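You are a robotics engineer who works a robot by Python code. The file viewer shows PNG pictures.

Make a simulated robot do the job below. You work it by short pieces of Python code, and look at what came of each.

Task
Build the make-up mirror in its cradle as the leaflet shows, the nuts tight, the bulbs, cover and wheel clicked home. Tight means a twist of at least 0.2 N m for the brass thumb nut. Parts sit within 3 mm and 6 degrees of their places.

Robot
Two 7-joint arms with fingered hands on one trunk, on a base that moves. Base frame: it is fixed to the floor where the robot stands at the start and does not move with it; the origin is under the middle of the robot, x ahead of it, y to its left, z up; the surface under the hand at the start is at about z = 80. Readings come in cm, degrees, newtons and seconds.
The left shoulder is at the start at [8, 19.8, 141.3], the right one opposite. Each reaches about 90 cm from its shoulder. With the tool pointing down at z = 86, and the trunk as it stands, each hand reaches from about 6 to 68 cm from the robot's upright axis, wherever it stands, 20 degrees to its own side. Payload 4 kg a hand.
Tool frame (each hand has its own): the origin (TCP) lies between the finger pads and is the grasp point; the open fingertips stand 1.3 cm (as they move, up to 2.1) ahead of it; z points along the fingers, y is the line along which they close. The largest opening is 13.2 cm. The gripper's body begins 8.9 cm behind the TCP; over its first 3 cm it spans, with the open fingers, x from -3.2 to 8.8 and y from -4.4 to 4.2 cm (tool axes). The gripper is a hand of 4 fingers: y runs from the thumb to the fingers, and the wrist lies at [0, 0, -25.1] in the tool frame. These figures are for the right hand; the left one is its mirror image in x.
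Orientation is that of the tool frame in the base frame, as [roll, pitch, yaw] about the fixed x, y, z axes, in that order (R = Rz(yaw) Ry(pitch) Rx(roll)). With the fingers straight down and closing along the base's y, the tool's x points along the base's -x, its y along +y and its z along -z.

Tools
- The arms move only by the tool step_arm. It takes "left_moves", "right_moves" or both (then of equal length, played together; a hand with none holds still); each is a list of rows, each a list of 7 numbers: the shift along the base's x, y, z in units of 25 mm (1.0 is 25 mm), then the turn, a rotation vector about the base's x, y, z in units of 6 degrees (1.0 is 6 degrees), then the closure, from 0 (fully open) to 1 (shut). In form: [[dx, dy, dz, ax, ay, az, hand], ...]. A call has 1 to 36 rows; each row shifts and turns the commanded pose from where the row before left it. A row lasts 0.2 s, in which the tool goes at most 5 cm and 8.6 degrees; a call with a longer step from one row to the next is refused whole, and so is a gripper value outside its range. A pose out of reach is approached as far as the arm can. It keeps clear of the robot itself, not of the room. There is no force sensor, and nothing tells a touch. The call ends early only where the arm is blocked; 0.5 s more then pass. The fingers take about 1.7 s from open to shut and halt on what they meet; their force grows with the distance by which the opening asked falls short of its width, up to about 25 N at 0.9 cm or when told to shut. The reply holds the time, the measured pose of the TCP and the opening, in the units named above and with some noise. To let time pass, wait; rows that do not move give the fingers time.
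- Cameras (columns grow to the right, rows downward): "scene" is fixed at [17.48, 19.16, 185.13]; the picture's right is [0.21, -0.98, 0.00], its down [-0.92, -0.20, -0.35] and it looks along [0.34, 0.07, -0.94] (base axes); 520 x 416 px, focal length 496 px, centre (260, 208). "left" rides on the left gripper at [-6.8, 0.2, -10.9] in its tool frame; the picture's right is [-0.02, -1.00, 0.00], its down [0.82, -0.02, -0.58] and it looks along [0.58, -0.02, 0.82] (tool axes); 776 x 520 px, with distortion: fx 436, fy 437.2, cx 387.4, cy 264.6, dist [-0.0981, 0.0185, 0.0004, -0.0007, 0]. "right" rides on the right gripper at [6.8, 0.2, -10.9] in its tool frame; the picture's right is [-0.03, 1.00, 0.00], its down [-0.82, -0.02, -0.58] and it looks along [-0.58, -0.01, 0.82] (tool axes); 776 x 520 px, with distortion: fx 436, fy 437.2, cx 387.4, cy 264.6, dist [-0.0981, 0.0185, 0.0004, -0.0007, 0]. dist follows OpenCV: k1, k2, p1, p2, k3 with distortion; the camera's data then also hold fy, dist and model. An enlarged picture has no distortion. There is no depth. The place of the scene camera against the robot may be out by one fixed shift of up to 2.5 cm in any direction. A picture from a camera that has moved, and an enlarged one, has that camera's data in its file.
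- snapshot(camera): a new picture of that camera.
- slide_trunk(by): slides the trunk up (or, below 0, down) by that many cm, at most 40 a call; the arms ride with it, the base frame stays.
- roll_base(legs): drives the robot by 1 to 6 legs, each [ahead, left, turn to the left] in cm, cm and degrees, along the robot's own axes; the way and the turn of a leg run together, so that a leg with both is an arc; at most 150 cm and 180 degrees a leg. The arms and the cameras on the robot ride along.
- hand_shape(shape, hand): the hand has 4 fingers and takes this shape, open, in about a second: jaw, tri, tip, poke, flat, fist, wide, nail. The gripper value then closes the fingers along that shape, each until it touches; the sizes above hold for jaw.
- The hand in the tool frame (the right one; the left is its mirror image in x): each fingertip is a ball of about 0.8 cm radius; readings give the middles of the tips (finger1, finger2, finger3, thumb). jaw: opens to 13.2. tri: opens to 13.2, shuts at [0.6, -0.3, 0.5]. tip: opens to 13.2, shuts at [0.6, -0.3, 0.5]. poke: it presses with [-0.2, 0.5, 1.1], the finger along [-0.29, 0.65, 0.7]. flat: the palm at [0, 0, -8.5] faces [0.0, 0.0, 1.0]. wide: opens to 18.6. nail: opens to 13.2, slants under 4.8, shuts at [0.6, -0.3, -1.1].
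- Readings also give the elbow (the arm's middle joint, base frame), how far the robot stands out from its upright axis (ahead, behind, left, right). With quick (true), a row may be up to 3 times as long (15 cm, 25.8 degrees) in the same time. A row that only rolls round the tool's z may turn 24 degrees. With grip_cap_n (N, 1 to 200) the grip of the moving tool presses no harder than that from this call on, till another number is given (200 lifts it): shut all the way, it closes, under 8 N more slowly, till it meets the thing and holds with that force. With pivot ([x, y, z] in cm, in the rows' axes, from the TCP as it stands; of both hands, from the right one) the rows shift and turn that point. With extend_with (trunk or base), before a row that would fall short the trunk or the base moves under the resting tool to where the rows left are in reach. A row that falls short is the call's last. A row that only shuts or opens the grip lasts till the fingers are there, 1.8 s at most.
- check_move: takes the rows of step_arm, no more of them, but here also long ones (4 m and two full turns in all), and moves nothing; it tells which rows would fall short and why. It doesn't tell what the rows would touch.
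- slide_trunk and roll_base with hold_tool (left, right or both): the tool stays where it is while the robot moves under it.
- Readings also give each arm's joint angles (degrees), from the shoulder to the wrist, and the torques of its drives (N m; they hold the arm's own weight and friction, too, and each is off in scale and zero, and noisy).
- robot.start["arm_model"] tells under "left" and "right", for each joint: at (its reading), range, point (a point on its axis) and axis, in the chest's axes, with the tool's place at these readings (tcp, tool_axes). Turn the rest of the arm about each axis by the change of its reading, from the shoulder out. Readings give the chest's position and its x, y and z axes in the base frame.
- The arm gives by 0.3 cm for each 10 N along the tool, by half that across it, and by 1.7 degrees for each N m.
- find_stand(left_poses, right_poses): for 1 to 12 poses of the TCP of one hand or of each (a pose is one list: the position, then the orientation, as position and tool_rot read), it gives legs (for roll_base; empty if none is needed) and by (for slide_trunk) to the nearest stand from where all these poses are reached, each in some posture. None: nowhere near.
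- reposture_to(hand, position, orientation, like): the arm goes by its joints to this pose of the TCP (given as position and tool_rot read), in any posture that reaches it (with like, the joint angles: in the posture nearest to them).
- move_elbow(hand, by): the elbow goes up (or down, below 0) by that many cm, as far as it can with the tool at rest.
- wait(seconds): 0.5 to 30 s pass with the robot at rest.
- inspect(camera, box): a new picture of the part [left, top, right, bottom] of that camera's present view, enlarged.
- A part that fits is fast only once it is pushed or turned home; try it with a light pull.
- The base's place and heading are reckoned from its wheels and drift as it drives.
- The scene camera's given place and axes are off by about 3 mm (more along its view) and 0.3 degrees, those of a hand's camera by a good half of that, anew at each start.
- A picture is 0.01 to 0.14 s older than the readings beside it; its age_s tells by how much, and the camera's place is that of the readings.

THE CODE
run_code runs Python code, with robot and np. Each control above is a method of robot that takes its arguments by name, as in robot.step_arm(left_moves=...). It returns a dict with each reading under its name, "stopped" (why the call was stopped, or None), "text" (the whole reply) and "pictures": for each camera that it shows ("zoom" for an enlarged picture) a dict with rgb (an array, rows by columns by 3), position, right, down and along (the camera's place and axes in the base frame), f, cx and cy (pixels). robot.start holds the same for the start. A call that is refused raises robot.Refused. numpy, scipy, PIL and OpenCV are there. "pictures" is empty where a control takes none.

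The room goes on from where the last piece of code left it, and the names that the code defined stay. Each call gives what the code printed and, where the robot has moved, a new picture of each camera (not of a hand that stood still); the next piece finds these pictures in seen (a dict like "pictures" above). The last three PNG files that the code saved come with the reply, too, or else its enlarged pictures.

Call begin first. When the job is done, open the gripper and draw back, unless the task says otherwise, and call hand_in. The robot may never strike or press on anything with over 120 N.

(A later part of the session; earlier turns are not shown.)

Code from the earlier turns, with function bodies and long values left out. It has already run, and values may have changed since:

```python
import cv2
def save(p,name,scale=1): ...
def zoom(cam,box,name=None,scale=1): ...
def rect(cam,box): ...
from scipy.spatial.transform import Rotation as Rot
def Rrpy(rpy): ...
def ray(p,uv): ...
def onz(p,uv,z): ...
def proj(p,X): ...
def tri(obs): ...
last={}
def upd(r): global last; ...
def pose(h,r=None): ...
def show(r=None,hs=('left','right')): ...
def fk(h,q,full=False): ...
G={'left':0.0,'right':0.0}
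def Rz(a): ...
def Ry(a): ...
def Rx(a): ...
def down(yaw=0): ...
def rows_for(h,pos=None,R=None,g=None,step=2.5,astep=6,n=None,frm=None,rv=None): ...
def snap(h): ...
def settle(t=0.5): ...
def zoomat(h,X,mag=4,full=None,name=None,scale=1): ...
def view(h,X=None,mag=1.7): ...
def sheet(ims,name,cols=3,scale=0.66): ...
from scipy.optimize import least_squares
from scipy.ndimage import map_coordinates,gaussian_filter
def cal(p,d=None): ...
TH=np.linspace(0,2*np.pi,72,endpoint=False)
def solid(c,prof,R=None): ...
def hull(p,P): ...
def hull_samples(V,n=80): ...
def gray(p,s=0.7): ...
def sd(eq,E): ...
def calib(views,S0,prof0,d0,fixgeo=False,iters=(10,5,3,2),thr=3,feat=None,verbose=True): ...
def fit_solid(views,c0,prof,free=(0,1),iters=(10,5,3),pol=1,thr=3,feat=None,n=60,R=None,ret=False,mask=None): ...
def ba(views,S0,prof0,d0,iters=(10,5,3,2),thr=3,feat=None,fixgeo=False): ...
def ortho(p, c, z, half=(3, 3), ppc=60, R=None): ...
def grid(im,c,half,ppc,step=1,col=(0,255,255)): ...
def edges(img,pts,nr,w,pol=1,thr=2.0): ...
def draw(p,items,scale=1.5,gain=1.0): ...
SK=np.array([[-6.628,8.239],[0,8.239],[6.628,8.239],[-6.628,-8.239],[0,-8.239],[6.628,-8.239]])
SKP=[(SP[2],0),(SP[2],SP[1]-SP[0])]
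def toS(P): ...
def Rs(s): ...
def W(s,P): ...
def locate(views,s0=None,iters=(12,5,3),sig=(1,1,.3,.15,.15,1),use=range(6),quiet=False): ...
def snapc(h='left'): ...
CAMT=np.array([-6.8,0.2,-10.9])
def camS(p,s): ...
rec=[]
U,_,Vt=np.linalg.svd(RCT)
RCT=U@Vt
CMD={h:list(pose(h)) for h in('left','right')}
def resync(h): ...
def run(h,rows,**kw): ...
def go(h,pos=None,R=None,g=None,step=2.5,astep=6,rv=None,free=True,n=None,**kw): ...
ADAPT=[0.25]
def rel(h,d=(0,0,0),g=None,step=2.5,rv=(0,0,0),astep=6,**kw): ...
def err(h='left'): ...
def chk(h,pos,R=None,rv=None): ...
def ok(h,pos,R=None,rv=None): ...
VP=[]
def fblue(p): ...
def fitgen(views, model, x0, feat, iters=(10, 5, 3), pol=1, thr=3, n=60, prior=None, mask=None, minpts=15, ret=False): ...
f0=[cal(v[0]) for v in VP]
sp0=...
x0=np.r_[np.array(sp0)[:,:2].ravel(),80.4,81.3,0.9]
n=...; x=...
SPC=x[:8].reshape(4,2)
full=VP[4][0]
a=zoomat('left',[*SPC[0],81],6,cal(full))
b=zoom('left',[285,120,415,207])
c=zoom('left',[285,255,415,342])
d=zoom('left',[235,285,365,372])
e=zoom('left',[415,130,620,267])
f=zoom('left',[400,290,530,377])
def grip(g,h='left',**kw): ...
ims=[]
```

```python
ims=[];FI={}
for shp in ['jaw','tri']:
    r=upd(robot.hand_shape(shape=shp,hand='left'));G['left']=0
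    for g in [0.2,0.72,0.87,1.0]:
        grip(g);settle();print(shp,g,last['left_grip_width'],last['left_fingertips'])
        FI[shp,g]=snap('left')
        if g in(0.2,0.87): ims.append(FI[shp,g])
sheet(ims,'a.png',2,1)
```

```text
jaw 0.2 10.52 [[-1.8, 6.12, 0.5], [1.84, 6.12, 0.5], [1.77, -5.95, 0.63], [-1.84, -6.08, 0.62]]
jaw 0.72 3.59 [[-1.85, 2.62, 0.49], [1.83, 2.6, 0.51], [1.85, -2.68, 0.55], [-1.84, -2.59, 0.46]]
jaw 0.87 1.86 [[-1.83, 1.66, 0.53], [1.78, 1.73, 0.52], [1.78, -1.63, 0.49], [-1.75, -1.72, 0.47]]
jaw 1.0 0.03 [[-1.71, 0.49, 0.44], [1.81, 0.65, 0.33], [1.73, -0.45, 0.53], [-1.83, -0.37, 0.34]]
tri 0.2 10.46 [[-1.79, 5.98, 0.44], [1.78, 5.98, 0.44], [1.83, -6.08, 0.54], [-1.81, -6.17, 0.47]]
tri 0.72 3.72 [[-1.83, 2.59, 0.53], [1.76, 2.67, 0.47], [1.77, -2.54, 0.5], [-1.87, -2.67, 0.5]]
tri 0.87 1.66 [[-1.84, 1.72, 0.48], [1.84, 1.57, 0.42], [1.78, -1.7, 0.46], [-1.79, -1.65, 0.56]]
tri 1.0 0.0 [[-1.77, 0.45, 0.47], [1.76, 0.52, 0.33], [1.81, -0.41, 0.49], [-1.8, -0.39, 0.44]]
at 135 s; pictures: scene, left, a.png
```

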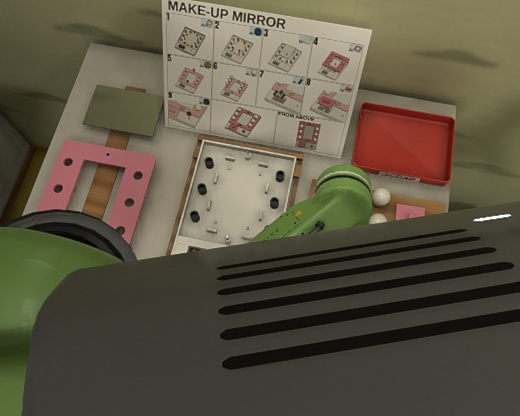

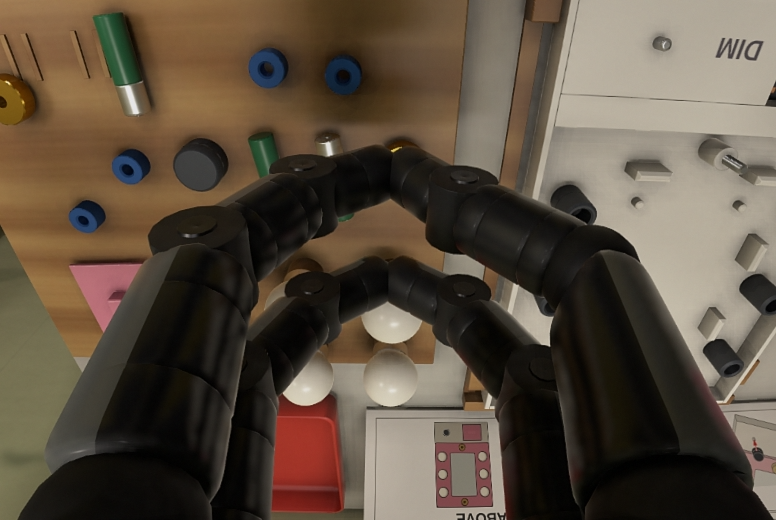

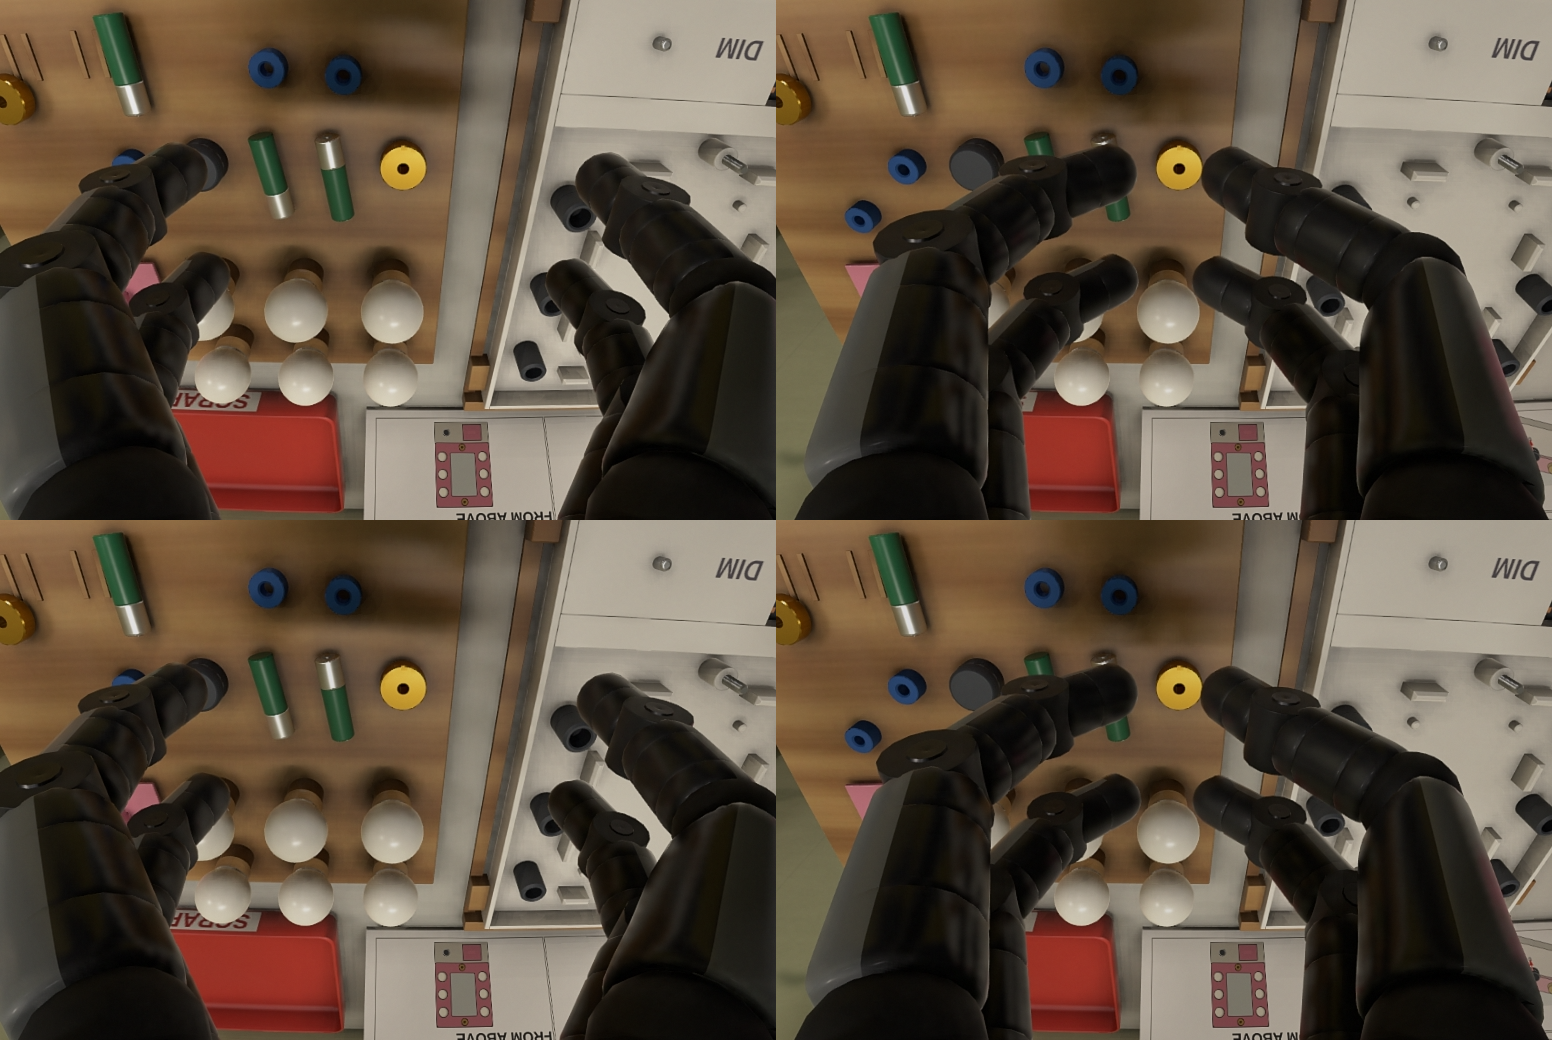

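```python
def toolcam(p):
    q=dict(p);q['position']=CAMT.copy();q['right'],q['down'],q['along']=RCT.T;q.pop('caled',None);q['cam']='left'
    return cal(q)
tc=toolcam(FI['jaw',0.87])
def bp(uv,x=-2.7):
    o,d=ray(tc,uv);return (o+d*(x-o[0])/d[0])[1:]
for w,pts in [(1.7,[(254,166),(144,232),(512,180),(649,256)]),(3.65,[(222,168),(113,235),(543,180),(678,258)]),(10.5,[(113,180),(38,260),(650,189),(745,275)]),(13.2,[(93,178),(55,252),(688,190),(735,280)])]:
    print(w,[bp(p) for p in pts])
FW=[0,1.7,3.65,10.5,13.2]
FJ=np.array([[bp(p) for p in pts] for pts in [[(302,163),(197,228),(467,175),(600,250)],[(254,166),(144,232),(512,180),(649,256)],[(222,168),(113,235),(543,180),(678,258)],[(113,180),(38,260),(650,189),(745,275)],[(93,178),(55,252),(688,190),(735,280)]]])
def finger_spheres(wn,wf=None):
    wf=wn if wf is None else wf;out=[]
    for x,w in((-1.8,wn),(1.8,wf)):
        J=np.array([[np.interp(w,FW,FJ[:,i,k]) for k in(0,1)] for i in range(4)])
        for sgn,a,b in((1,J[0],J[1]),(-1,J[2],J[3])):
            t=np.array([sgn*(w/2+.8),0.5])
            for s in np.linspace(0,1,8): out.append([x,*(t+(a-t)*s),0.8+(0.2 if s>.8 else 0)])
            for s in np.linspace(0,1,8)[1:]: out.append([x,*(a+(b-a)*s),0.95])
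    return np.array(out)
F=finger_spheres(1.7);im=FI['jaw',0.87]['rgb'].copy()
for f in F:
    u,v=proj(tc,f[:3]);cv2.circle(im,(int(u),int(v)),int(436*f[3]/((f[:3]-tc['position'])@tc['along'])),(0,255,255),1)
save(im,'a.png')
def sd_cyl(P,c,r,z0,z1):
    a=np.hypot(P[:,0]-c[0],P[:,1]-c[1])-r;b=np.maximum(z0-P[:,2],P[:,2]-z1)
    return np.hypot(np.maximum(a,0),np.maximum(b,0))+np.minimum(np.maximum(a,b),0)
def sd_box(P,lo,hi):
    q=np.maximum(np.array(lo)-P,P-np.array(hi));return np.linalg.norm(np.maximum(q,0),axis=1)+np.minimum(q.max(1),0)
PEG=np.array([[6.64,3.62],[6.64,-3.62],[-6.64,3.62],[-6.64,-3.62]]);STUD=np.array([[10.275,0],[-10.275,0]])
def sd_shell(P):
    Q=np.abs(P)*[1,1,0]+P*[0,0,1]
    d=[sd_cyl(Q,(0,8.24),1,0,2.5),sd_cyl(Q,(6.63,8.24),1,0,2.5),sd_cyl(Q,(10.275,0),.7,0,1.6),sd_cyl(Q,(10.275,0),.3,0,3.3),
       sd_box(Q,(8.66,2.85,0),(9.26,5.05,1.55)),sd_box(Q,(2.2,5.63,0),(4.4,6.23,1.55)),sd_box(Q,(11.7,0,0),(12,11,1.7)),sd_box(Q,(0,10.7,0),(12,11,1.7))]
    return np.min(d,0)
PINCH=np.array([-1.8,0,0.5])
def Rt(yaw,tilt=0): return down(yaw)@Ry(tilt)
print('x axis z comp for tilt +10',Rt(0,10)[2,0])
def clear(sdf,pt,R,ws):
    m=9
    for wn,wf in ws:
        F=finger_spheres(wn,wf);P=(F[:,:3]-PINCH)@R.T+pt;m=min(m,(sdf(P)-F[:,3]).min())
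    return m
for j in range(4):
  for tilt in(0,15):
    print(j,tilt,[(y,round(clear(sd_shell,np.r_[PEG[j],0.9],Rt(y,tilt),[(1.8,0),(2.4,2.4)]),2)) for y in range(0,-360,-15) if clear(sd_shell,np.r_[PEG[j],0.9],Rt(y,tilt),[(1.8,0),(2.4,2.4)])>-0.15])
```

```text
1.7 [array([ 3.36, -1.15]), array([ 4.63, -4.25]), array([-2.74, -1.64]), array([-4.53, -4.71])]
3.65 [array([ 4.1 , -1.29]), array([ 5.17, -4.36]), array([-3.5 , -1.58]), array([-5.07, -4.75])]
10.5 [array([ 6.46, -1.98]), array([ 6.11, -5.19]), array([-6.04, -1.84]), array([-6.09, -5.23])]
13.2 [array([ 7.01, -1.87]), array([ 5.95, -4.94]), array([-7.06, -1.79]), array([-5.79, -5.38])]
x axis z comp for tilt +10 0.17364817766693033
0 0 [(-165, np.float64(-0.1)), (-210, np.float64(-0.14)), (-330, np.float64(0.02))]
0 15 [(-150, np.float64(0.04)), (-210, np.float64(0.08)), (-330, np.float64(-0.1))]
1 0 [(-30, np.float64(0.26))]
1 15 [(-30, np.float64(-0.09)), (-45, np.float64(-0.07)), (-150, np.float64(-0.08))]
2 0 [(-210, np.float64(0.26))]
2 15 [(-210, np.float64(-0.09)), (-225, np.float64(-0.07)), (-330, np.float64(-0.08))]
3 0 [(-30, np.float64(-0.14)), (-150, np.float64(0.02)), (-345, np.float64(-0.1))]
3 15 [(-30, np.float64(0.08)), (-150, np.float64(-0.1)), (-330, np.float64(0.04))]
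at 135 s; pictures: a.png
```

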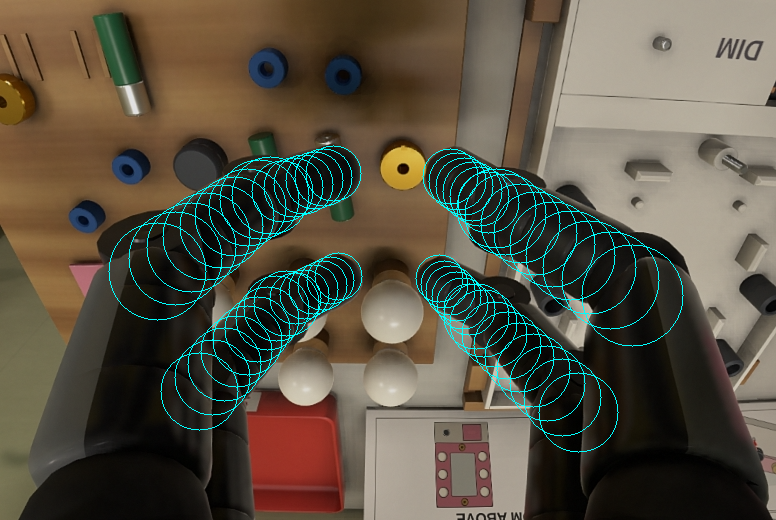

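```python
def pick2(a,b,i=0,k=4): return tri([(f0[i],a),(f0[k],b)])[0]
NUT=[pick2((474,208),(323,160)),pick2((270,111),(303,352),1)]
WHEEL=pick2((270,203),(337,290))
CELL=[(pick2((401,172),(305,208)),pick2((408,255),(382,205))),(pick2((348,252),(381,244)),pick2((335,172),(309,247))),(pick2((208,150),(303,303)),pick2((189,52),(243,304)))]
print(NUT,WHEEL,CELL)
BULB=[pick2(a,b) for a,b in [((456,346),(474,203)),((361,345),(458,274)),((266,343),(446,325)),((445,408),(586,206)),((361,407),(553,274)),((278,404),(528,325))]]
print(np.array(BULB))
def sd_cap(P,a,b,r):
    t=np.clip((P-a)@(b-a)/np.sum((b-a)**2),0,1);return np.linalg.norm(P-a-t[:,None]*(b-a),axis=1)-r
ONB={}
for j in range(4): ONB['sp%d'%j]=lambda P,j=j: sd_cyl(P,SPC[j],.9,80.9,82)
for j in range(2): ONB['nut%d'%j]=lambda P,j=j: sd_cyl(P,NUT[j],1.35,80.9,82.1)
for j in range(3): ONB['cell%d'%j]=lambda P,j=j: sd_cap(P,*CELL[j],.72)
for j in range(6): ONB['bulb%d'%j]=lambda P,j=j: np.linalg.norm(P-BULB[j],axis=1)-2
ONB['wheel']=lambda P: sd_cyl(P,WHEEL,1.45,80.9,82.7)
ONB['cover']=lambda P: sd_box(P,(53.5,-10,80.9),(61,-3.8,83))
def sd_board(skip): return lambda P: np.min([f(P) for k,f in ONB.items() if k not in skip],0)
for j in range(4):
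  for tilt in(0,8):
    c=[(round(float(clear(sd_shell,np.r_[PEG[j],1.2],Rt(y,tilt),[(1.8,0),(1.8,1),(2.4,2.4)])),2),y) for y in range(0,-360,-5)]
    print('peg',j,tilt,sorted(c)[::-1][:8])
for j in range(4):
    c=[(y,round(float(clear(sd_board(['sp%d'%i for i in range(j+1)]),np.r_[SPC[j],81.8],Rt(y,8),[(1.8,0),(3,3)])),1)) for y in range(0,-360,-15)]
    print('pick',j,[a for a in c if a[1]>0.2])
```

```text
[array([46.54, 12.89, 82.04]), array([42.62, -9.16, 81.93])] [46.54  1.41 82.33] [(array([44.9 ,  8.65, 81.32]), array([49.9 ,  9.39, 81.85])), (array([49.88,  5.74, 81.74]), array([44.85,  5.07, 81.49])), (array([43.63, -1.73, 81.55]), array([38.68, -1.75, 81.71]))]
[[54.61 12.51 84.87]
 [54.64  6.65 84.91]
 [54.65  0.8  84.96]
 [60.65 12.52 84.93]
 [60.75  6.64 84.85]
 [60.71  0.8  84.91]]
peg 0 0 [(0.17, -330), (0.1, -335), (-0.01, -325), (-0.04, -215), (-0.06, -160), (-0.09, -165), (-0.1, -155), (-0.12, -220)]
peg 0 8 [(0.16, -330), (0.08, -150), (0.06, -155), (0.06, -325), (-0.0, -215), (-0.08, -160), (-0.08, -220), (-0.1, -210)]
peg 1 0 [(0.45, -25), (0.33, -30), (0.27, -20), (0.17, -35), (0.05, -40), (-0.02, -45), (-0.03, -15), (-0.09, -50)]
peg 1 8 [(0.25, -25), (0.23, -30), (0.1, -20), (0.07, -35), (0.01, -40), (-0.0, -45), (-0.0, -145), (-0.01, -15)]
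peg 2 0 [(0.45, -205), (0.33, -210), (0.27, -200), (0.17, -215), (0.05, -220), (-0.02, -225), (-0.03, -195), (-0.09, -230)]
peg 2 8 [(0.25, -205), (0.23, -210), (0.1, -200), (0.07, -215), (0.01, -220), (-0.0, -225), (-0.0, -325), (-0.01, -195)]
peg 3 0 [(0.17, -150), (0.1, -155), (-0.01, -145), (-0.04, -35), (-0.06, -340), (-0.09, -345), (-0.1, -335), (-0.12, -40)]
peg 3 8 [(0.16, -150), (0.08, -330), (0.06, -145), (0.06, -335), (-0.0, -35), (-0.08, -40), (-0.08, -340), (-0.1, -30)]
pick 0 [(-45, 0.5), (-60, 0.5), (-75, 0.5)]
pick 1 [(0, 2.1), (-15, 1.4), (-30, 0.8), (-45, 0.4), (-60, 0.5), (-75, 0.3), (-255, 0.3), (-315, 0.5), (-330, 1.1), (-345, 1.6)]
pick 2 []
pick 3 [(0, 1.9), (-15, 1.2), (-30, 0.3), (-330, 0.7), (-345, 1.4)]
at 135 s; pictures: none, as the robot has not moved
```

```python
for tilt in(0,10,20,30,40):
    o=[]
    for j in range(4):
        c=[(round(float(clear(sd_shell,np.r_[PEG[j],1.15],Rt(y,tilt),[(1.8,0),(1.8,1),(2.4,2.4)])),2),y) for y in range(0,-360,-5)]
        o.append(sorted(c)[::-1][:2])
    print('tilt',tilt,'place',o)
    gone=[];o=[]
    for j in(1,0,3,2):
        gone.append('sp%d'%j)
        c=[(round(float(clear(sd_board(gone),np.r_[SPC[j],81.8],Rt(y,tilt),[(1.8,0),(2.8,2.8)])),2),y) for y in range(0,-360,-10)]
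        o.append((j,sorted(c)[::-1][:3]))
    print('     pick',o)
```

```text
tilt 0 place [[(0.15, -330), (0.08, -335)], [(0.43, -25), (0.31, -30)], [(0.43, -205), (0.31, -210)], [(0.15, -150), (0.08, -155)]]
     pick [(1, [(0.75, -320), (0.6, -330), (0.4, -310)]), (0, [(2.07, -10), (1.79, 0), (1.58, -20)]), (3, [(0.88, -340), (0.61, -330), (0.51, -320)]), (2, [(1.15, -230), (1.12, -240), (0.83, -220)])]
tilt 10 place [[(0.09, -330), (0.08, -150)], [(0.18, -25), (0.15, -30)], [(0.18, -205), (0.15, -210)], [(0.09, -150), (0.08, -330)]]
     pick [(1, [(0.72, -320), (0.51, -330), (0.4, -250)]), (0, [(1.89, -10), (1.79, 0), (1.5, -350)]), (3, [(1.02, -340), (0.71, -350), (0.65, -330)]), (2, [(1.23, -240), (1.05, -230), (0.84, -250)])]
tilt 20 place [[(0.23, -155), (0.12, -160)], [(0.19, -200), (0.1, -145)], [(0.19, -20), (0.1, -325)], [(0.23, -335), (0.12, -340)]]
     pick [(1, [(0.65, -320), (0.59, -250), (0.38, -40)]), (0, [(1.78, 0), (1.63, -10), (1.46, -350)]), (3, [(1.06, -350), (0.75, -340), (0.61, 0)]), (2, [(1.16, -240), (0.78, -250), (0.74, -230)])]
tilt 30 place [[(0.35, -20), (0.22, -160)], [(0.42, -345), (0.42, -350)], [(0.42, -165), (0.42, -170)], [(0.35, -200), (0.22, -340)]]
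     pick [(1, [(0.75, -140), (0.72, -240), (0.65, -60)]), (0, [(1.63, 0), (1.36, -350), (1.35, -10)]), (3, [(0.85, -350), (0.83, 0), (0.8, -10)]), (2, [(0.84, -240), (0.58, -250), (0.42, -230)])]
tilt 40 place [[(0.39, -15), (0.3, -175)], [(0.43, -350), (0.35, -355)], [(0.43, -170), (0.35, -175)], [(0.39, -195), (0.3, -355)]]
     pick [(1, [(0.75, -140), (0.71, -150), (0.66, -240)]), (0, [(1.43, -200), (1.36, -190), (1.35, -170)]), (3, [(0.45, -180), (0.42, -350), (0.39, 0)]), (2, [(0.62, -70), (0.61, -50), (0.61, -60)])]
at 135 s; pictures: none, as the robot has not moved
```

```python
ADAPT[0]=0.0
def cmdcam(p,h='left'):
    q=dict(p);P,R=CMD[h];q['position']=P+R@CAMT;q['right'],q['down'],q['along']=(R@RCT).T;q.pop('caled',None);q['cam']=h;q['cmd']=(P.copy(),R.copy())
    return cal(q)
def pic(): return cmdcam(snap('left'))
DUM=None
def zpic(X,mag=4,name=None,scale=1):
    p=cmdcam(dict(FI['jaw',0.87]))
    H,Wd=p['rgb'].shape[:2]
    u,v=proj(p,X); w=Wd/mag;hh=H/mag
    l=np.clip(u-w/2,0,Wd-w);t=np.clip(v-hh/2,0,H-hh)
    return cmdcam(zoom('left',[round(l),round(t),round(l+w),round(t+hh)],name,scale))
def gw(w): return float(np.clip(1-w/13.2,0,1))
def pinch_at(pt,R=None,off=None,**kw):
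    R=CMD['left'][1] if R is None else R
    return go('left',np.array(pt,float)-R@(PINCH if off is None else off),R,**kw)
def pinch_now(off=None): return CMD['left'][0]+CMD['left'][1]@(PINCH if off is None else off)
YAW=[-180.]
def turn_to(yaw,tilt=0,pt=None,off=None,**kw):
    # roll the long way as needed, in free air
    R=Rt(yaw,tilt);d=yaw-YAW[0]
    pt=pinch_now(off) if pt is None else np.array(pt,float)
    k=max(1,int(np.ceil(abs(d)/120)));p0=pinch_now(off)
    for i in range(1,k+1):
        Ri=Rt(YAW[0]+d*i/k,tilt);r=pinch_at(p0+(pt-p0)*i/k,Ri,off,astep=8,**kw)
    YAW[0]=yaw
    return r
r=upd(robot.hand_shape(shape='jaw',hand='left'));G['left']=0
grip(gw(2.8))
turn_to(-320,0,[*SPC[1],88]);show(hs=['left'])
pinch_at([*SPC[1],84.5]);settle()
SPP=[(0.9,0.02),(0.9,1.08)]
def meas_sp(c0,mag=4):
    z=zpic(np.array(c0)+[0,0,.55],mag)
    x,e,n=fitgen([z],lambda x:[solid(x,SPP)],c0,fblue,iters=(12,5,2),ret=True,prior=[1,1,.3])
    return x,e,n,z
x,e,n,z=meas_sp([*SPC[1],80.9],3);print(x,e,n,err())
z2=zpic(pinch_now(),4)
F=finger_spheres(2.8);P,R=CMD['left']
def ball(p,X,r,im,scale=1.5,col=(0,255,255)):
    d=X-p['position'];L=np.linalg.norm(d);d=d/L;a=np.cross(d,[0.3,0.1,1]);a/=np.linalg.norm(a);b=np.cross(d,a)
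    c=X-d*r*r/L;rr=r*np.sqrt(1-r*r/L/L);pts=c+rr*(np.outer(np.cos(TH),a)+np.outer(np.sin(TH),b))
    cv2.polylines(im,[np.round(((proj(p,pts)+.5)*scale-.5)*16).astype(np.int32)],True,col,1,cv2.LINE_AA,4)
im=draw(z2,[('circ',x+[0,0,1.1],.9),('circ',x,.9)],gain=1.6)
for sg in(1,-1): ball(z2,P+R@[-1.8,sg*2.2,.5],.8,im)
save(im,'a.png');print(last['left_fingertips'],last['left_grip_width'])
```

```text
left [39.69, 4.67, 88.42] [179.8, -0.1, -140.2] w 2.87 q [-53.6, -19.6, 45.3, 75.5, 44.7, -126.4, -131.5]
t 143.2 stopped None
[41.58  5.73 81.03] 0.09 60 (array([-0.15, -0.02, -0.12]), array([0.15, 0.13, 0.  ]))
[[-1.8, 2.08, 0.47], [1.89, 2.22, 0.52], [1.85, -2.2, 0.54], [-1.84, -2.21, 0.43]] 2.87
at 144 s; pictures: scene, left, a.png
```

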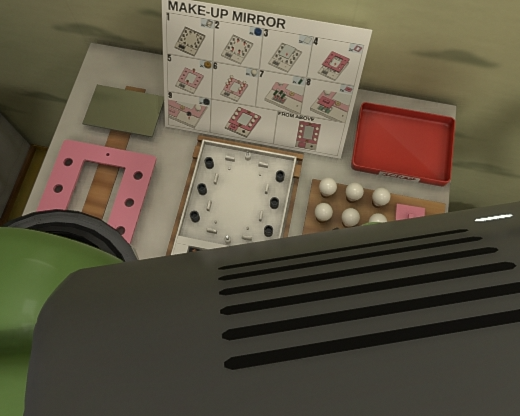

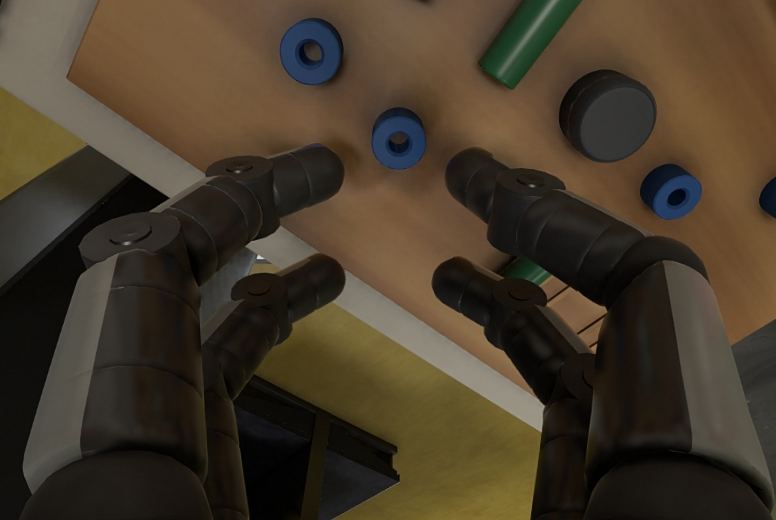

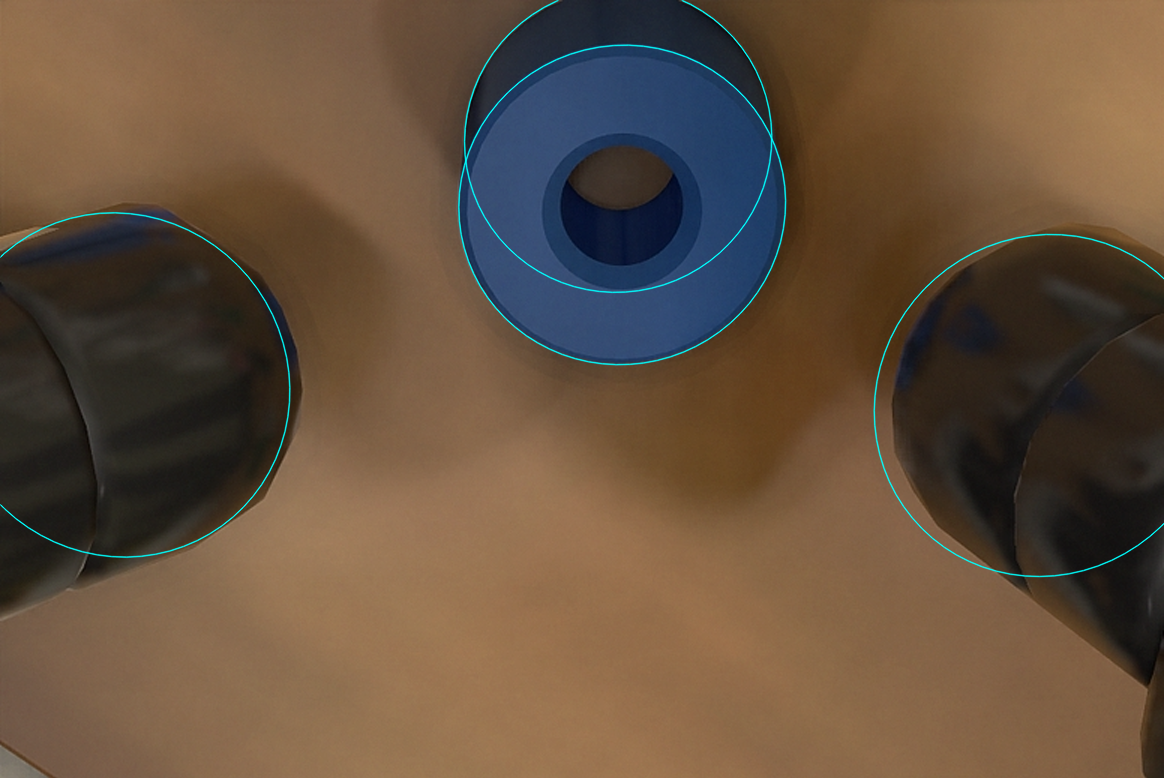

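```python
PINCH=np.array([-1.83,-0.07,0.5])
def servo_pick(c0,meas,hgt,hover=(1.6,),tol=0.06,mag=4):
    c=np.array(c0,float)
    for hv in hover:
        pinch_at(c+[0,0,hgt+hv],step=1.2);settle()
        x,e,n,z=meas(c,mag);print('hover',hv,x,e,n);c=x[:3]
    for it in range(4):
        pinch_at(c+[0,0,hgt],step=0.5);settle()
        x,e,n,z=meas(c,mag);d=(x[:3]+[0,0,hgt]-pinch_now());print('at',x,e,n,'resid(tool)',d@CMD['left'][1]);c=x[:3]
        if np.abs(d).max()<tol: break
    return c,z
c,z=servo_pick(x,meas_sp,0.95,tol=0.07)
save(z,'a.png')
```

```text
hover 1.6 [41.61  5.82 80.93] 0.15 60
at [41.63  5.75 81.  ] 0.16 58 resid(tool) [ 0.04 -0.06 -0.07]
at [41.56  5.75 80.91] 0.15 58 resid(tool) [0.05 0.04 0.08]
at [41.52  5.85 80.98] 0.13 58 resid(tool) [-0.03  0.1  -0.07]
at [41.46  5.92 80.94] 0.14 58 resid(tool) [-0.    0.09  0.04]
at 150 s; pictures: scene, left, a.png
```

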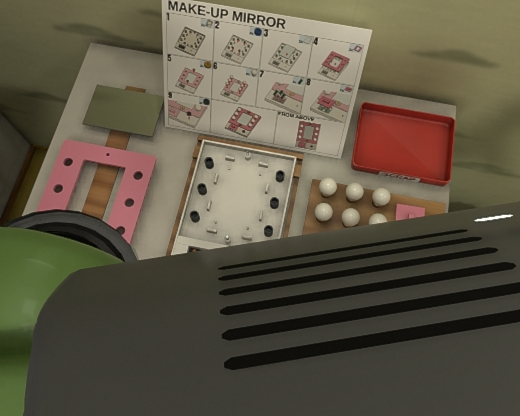

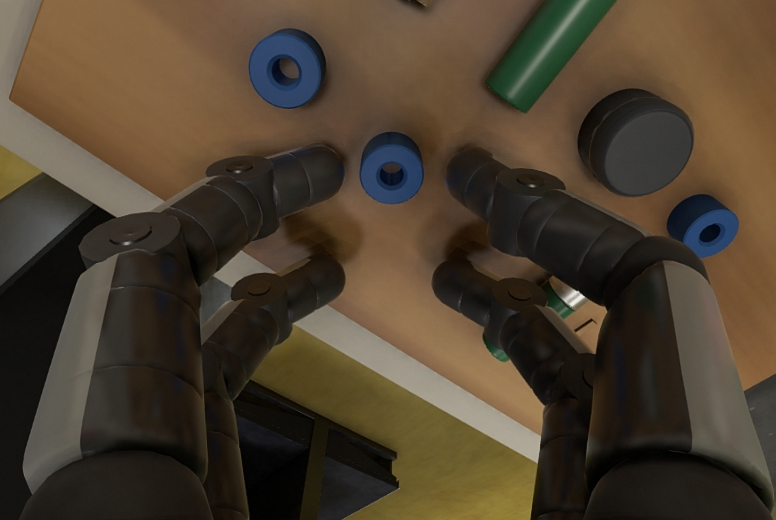

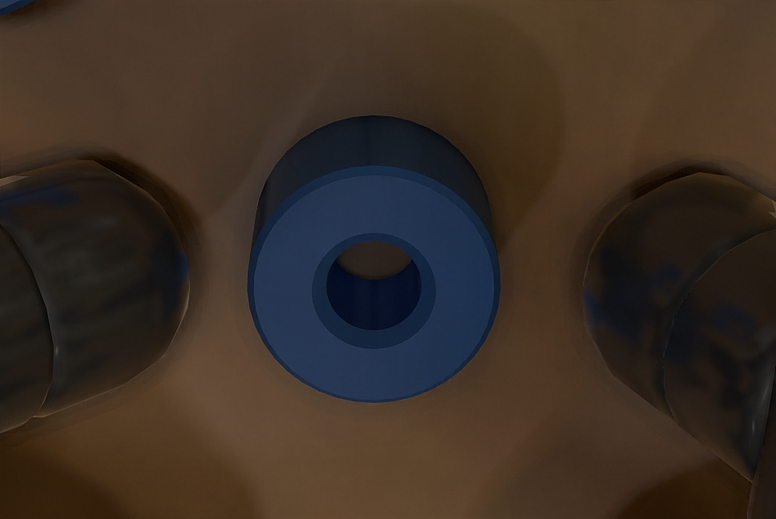

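```python
r=grip(1.0,grip_cap_n=5);settle(1);print(last['left_grip_width'],last['left_fingertips'])
z0=zpic(pinch_now(),4)
rel('left',[0,0,2.5],step=0.8);settle();print(last['left_grip_width'],last['left_fingertips'])
z=zpic(pinch_now(),4)
sheet([z0,z],'a.png',2,1)
```

```text
0.77 [[-1.77, 1.5, 0.52], [1.79, 0.47, 0.52], [1.73, -0.71, 0.51], [-1.75, -1.26, 0.56]]
0.77 [[-1.77, 1.5, 0.52], [1.79, 0.47, 0.52], [1.73, -0.71, 0.51], [-1.75, -1.26, 0.56]]
at 154 s; pictures: scene, left, a.png
```

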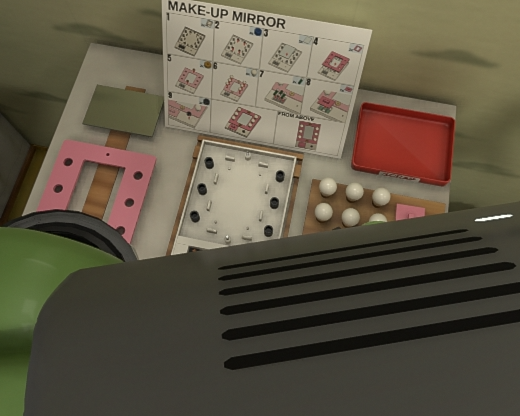

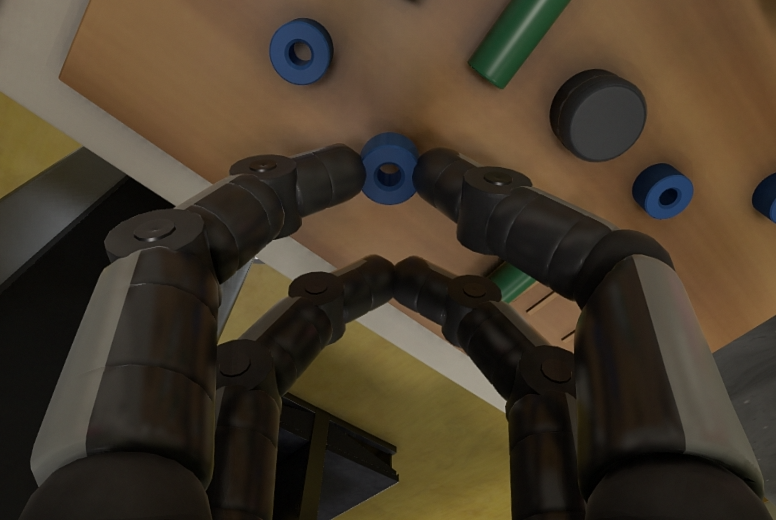

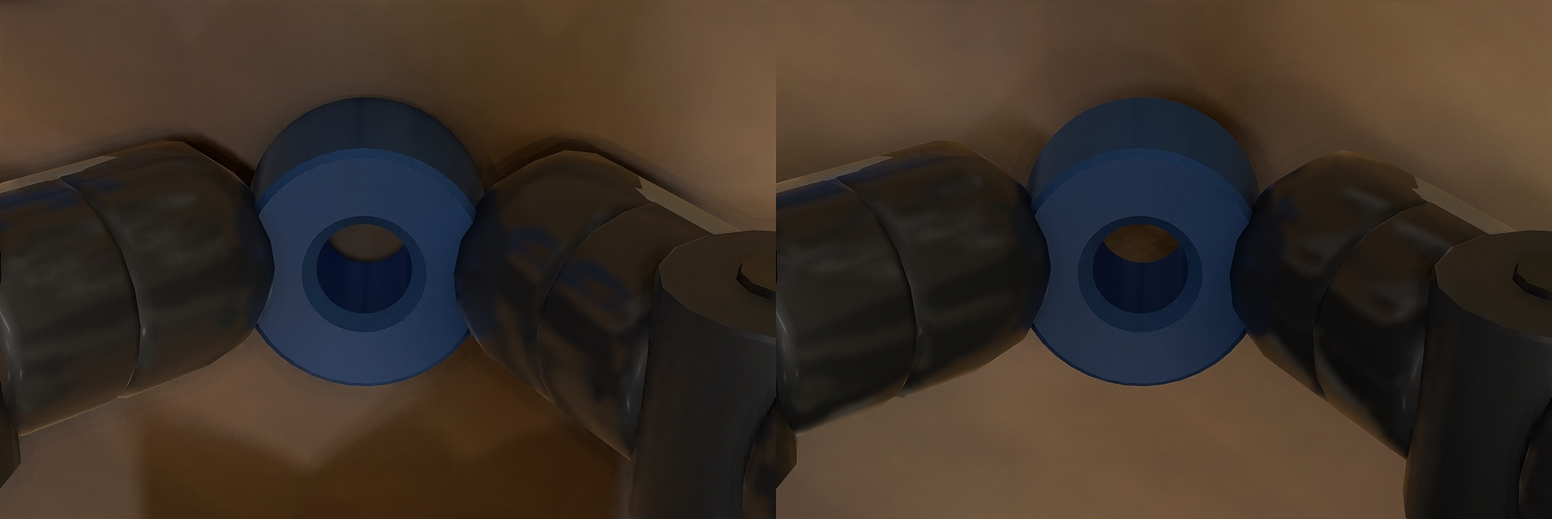

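```python
def vmask(pts,nr,q): return np.abs(nr[:,1])>0.72
def held_sp(zoff=1.42,name=None):
    z=zpic(pinch_now(),4);P,R=CMD['left'];c0=P+R@np.array([PINCH[0],0,zoff])
    def model(x): return [solid(x[:3],SPP,Rot.from_rotvec(np.radians(x[3])*R[:,1]).as_matrix())]
    x,e,n=fitgen([z],model,np.r_[c0,0],fblue,iters=(10,4,2),ret=True,prior=[1,1,.03,5],mask=vmask,thr=1.5)
    off=(x[:3]-P)@R
    Rp=Rot.from_rotvec(np.radians(x[3])*R[:,1]).as_matrix()
    if name: save(draw(z,[('poly',solid(x[:3],[pr],Rp),1) for pr in [(.9,0),(.9,1.08),(.45,1.1),(.34,1.0),(.34,.1)]],1,1.6),name)
    print('held',off,'tilt',round(x[3],1),e,n)
    return off
OFFP=held_sp(name='a.png')
SH=np.array([55.41,31.33,80.59,0,0,0.45])
rel('left',[0,0,5])
tgt=W(SH,[*PEG[1],0])
turn_to(-205,0,[47,20,90]);turn_to(-25,0,tgt+[0,0,7]);show(hs=['left'])
pinch_at(tgt+[0,0,3.0],off=OFFP,step=1);settle();print(err())
p=pic();s=locate(p,SH)
```

```text
held [-1.84  0.08  1.42] tilt 0.5 0.21 27
left [60.23, 28.41, 88.08] [179.5, 0.0, 155.0] w 0.77 q [-6.7, -16.6, 71.2, 34.8, 34.3, -108.1, 106.5]
t 165.0 stopped None
(array([-0.22, -0.22,  0.07]), array([ 0.45, -0.21,  0.  ]))
shell [55.496, 31.522, 80.507, -0.006, 0.01, 0.468] sockets [5] res 0.08
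at 167 s; pictures: scene, left, a.png
```

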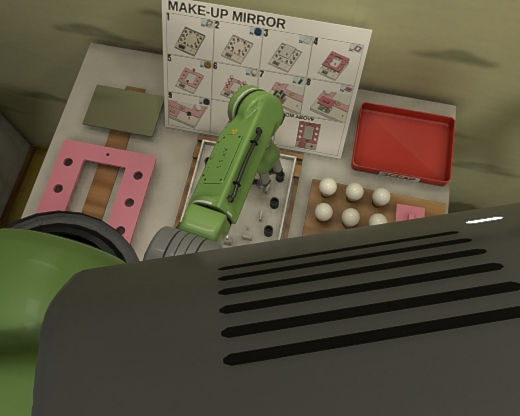

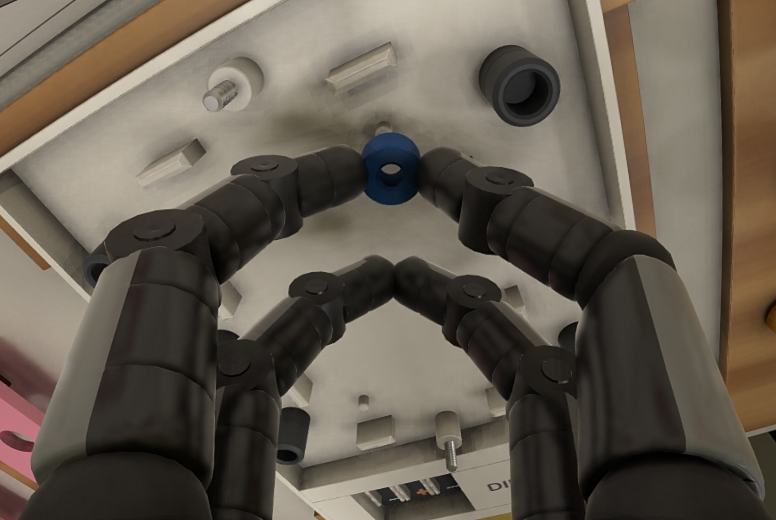

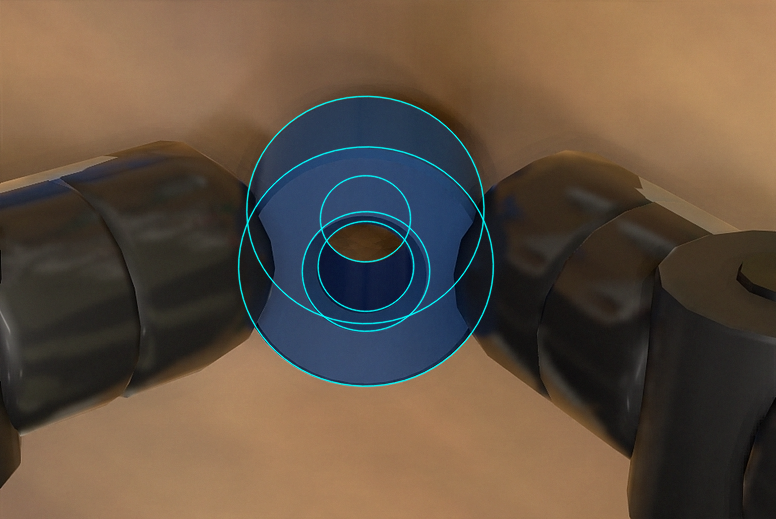

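```python
def shell_items(s):
    it=[]
    for c in PEG: it+= [('poly',W(s,solid([*c,0],[pr])),1) for pr in [(.3,0),(.19,.7)]]
    for c in STUD: it+= [('poly',W(s,solid([*c,0],[pr])),1) for pr in [(.7,0),(.7,1.6),(.2,3.3)]]
    for c in SK: it+= [('poly',W(s,solid([*c,0],[pr])),1) for pr in SKP]
    for sx in(1,-1):
        for sy in(1,-1):
            for (a,b,c,d) in[(8.66,9.26,2.85,5.05),(2.2,4.4,5.63,6.23)]:
                for zz in(0,1.4): it.append(('poly',W(s,[[a*sx,c*sy,zz],[b*sx,c*sy,zz],[b*sx,d*sy,zz],[a*sx,d*sy,zz]]),1))
    return it
def visible_sockets(s,p):
    F=finger_spheres(last['left_grip_width']+.8,0);P,R=CMD['left'];Fw=F[:,:3]@R.T+P;out=[]
    for j in range(6):
        c=W(s,[*SK[j],1.2]);d=c-p['position'];L=np.linalg.norm(d);d/=L
        if d@p['along']<.5: continue
        u,v=proj(p,c)
        if not(25<u<750 and 25<v<495): continue
        t=(Fw-p['position'])@d;dist=np.linalg.norm(Fw-p['position']-t[:,None]*d,axis=1)
        m=np.min(dist-F[:,3]-1.0*t/L)
        if m>-.2 and not(v>270 and (u<215 or u>575)): out.append(j)
    return out
def fix(s0,zoomed=True,iters=(8,4,2),quiet=False):
    p=pic();s=locate(p,s0,quiet=True)
    if s is None: s=s0
    vis=visible_sockets(s,p)
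    vs=[p]+([zpic(W(s,[*SK[j],1.2]),3.5) for j in sorted(vis,key=lambda j:np.linalg.norm(W(s,[*SK[j],0])-p['position']))[:2]] if zoomed else [])
    s1=s.copy();s1[3:]=s0[3:]
    return locate(vs,s1,iters=iters,sig=(1,1,.3,.2,.2,.25),quiet=quiet),p
s,p=fix(s)
z=zpic(W(s,[8,-3.3,0.5]),2.3)
save(draw(z,shell_items(s),1.5,1.3),'a.png')
print(held_sp())
```

```text
shell [55.512, 31.527, 80.524, -0.144, -0.068, 0.399] sockets [0, 5, 5] res 0.16
held [-1.84  0.04  1.42] tilt 0.3 0.12 27
[-1.84  0.04  1.42]
at 167 s; pictures: a.png
```

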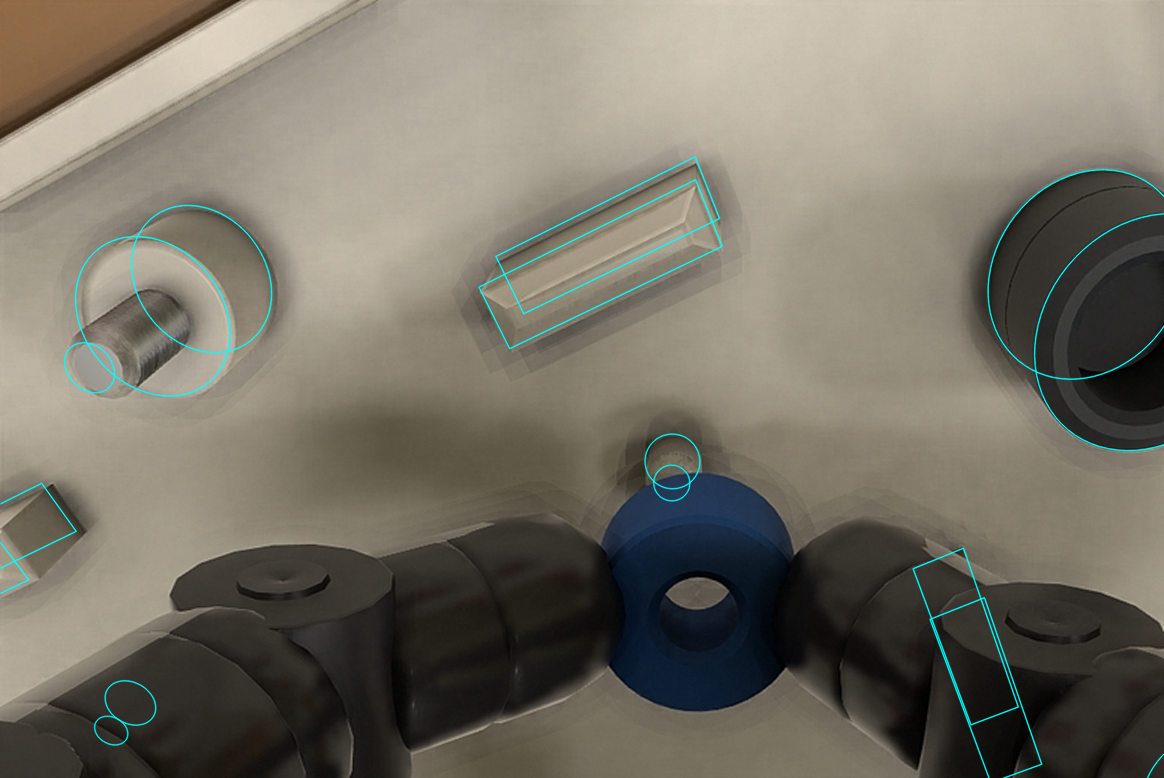

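```python
def servo_place(local,held,s,heights,tol=0.05,maxit=5,gain=0.85,fixf=None):
    fixf=fixf or fix
    off=held()
    for hv in heights:
        first=True
        for it in range(maxit if hv==heights[-1] else 1):
            tgt=W(s,[local[0],local[1],hv]);cur=pinch_now(off)
            d=tgt-cur
            if not first: d=d*gain;d[2]*=0.5
            first=False
            pinch_at(cur+d,off=off,step=0.6);settle()
            s,p=fixf(s,quiet=True);off=held()
            d=W(s,[local[0],local[1],hv])-pinch_now(off);print(' h',hv,'resid',d)
            if np.hypot(d[0],d[1])<tol and abs(d[2])<0.15: break
    return s,off
s,OFFP=servo_place(PEG[1],held_sp,s,(1.8,1.0))
```

```text
held [-1.84  0.04  1.42] tilt 0.3 0.13 27
held [-1.84  0.04  1.42] tilt 0.3 0.19 27
 h 1.8 resid [-0.09 -0.14  0.04]
held [-1.84  0.04  1.42] tilt 0.2 0.17 27
 h 1.0 resid [ 0.16 -0.06  0.05]
held [-1.84  0.04  1.42] tilt 0.2 0.15 27
 h 1.0 resid [ 0.01 -0.01  0.04]
at 171 s; pictures: scene, left, 363_zoom.png, 364_zoom.png, 365_zoom.png
```

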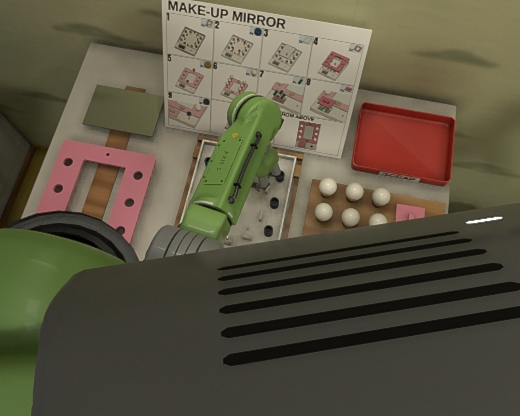

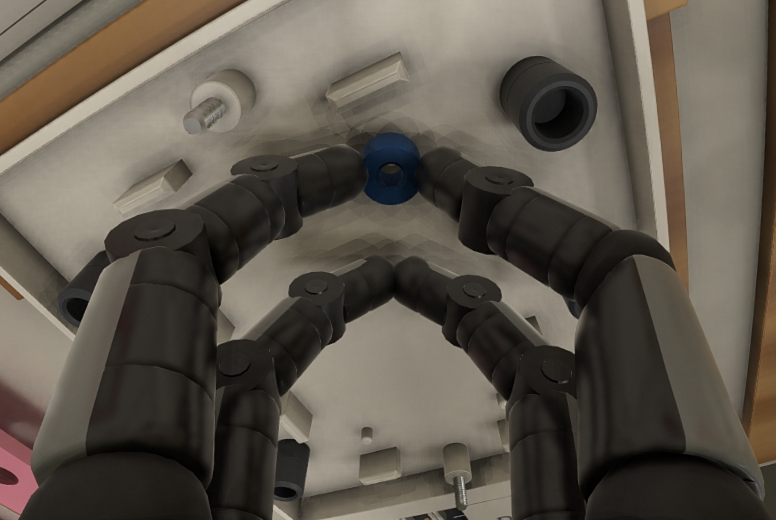

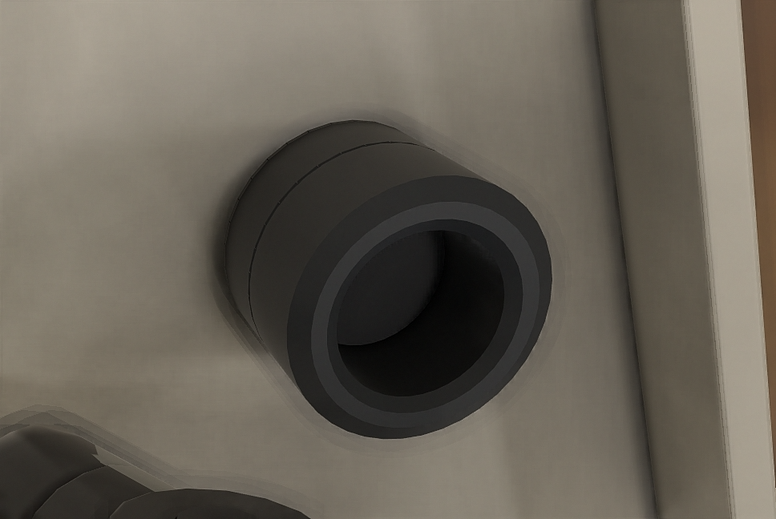

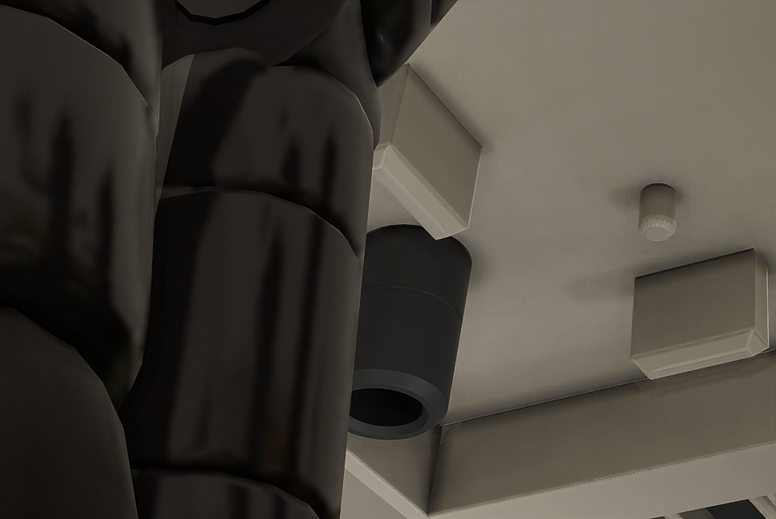

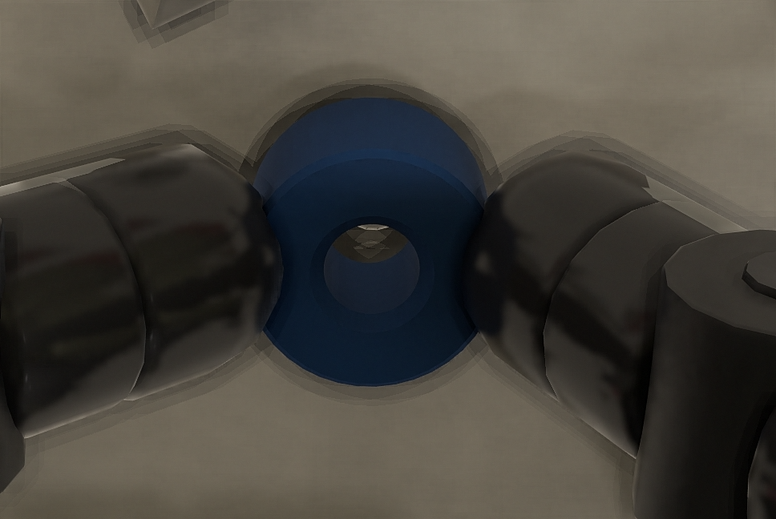

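```python
rel('left',[0,0,-0.9],step=0.2);settle()
s,p=fix(s);off=held_sp(name='a.png');print(W(s,[*PEG[1],0])-pinch_now(off),err())
```

```text
shell [55.541, 31.386, 80.63, -0.092, 0.026, 0.504] sockets [5, 5] res 0.16
held [-1.82  0.06  1.42] tilt 1.0 0.16 26
[ 0.    0.03 -0.07] (array([-0.21, -0.1 ,  0.13]), array([ 0.45, -0.21,  0.  ]))
at 172 s; pictures: scene, left, a.png
```

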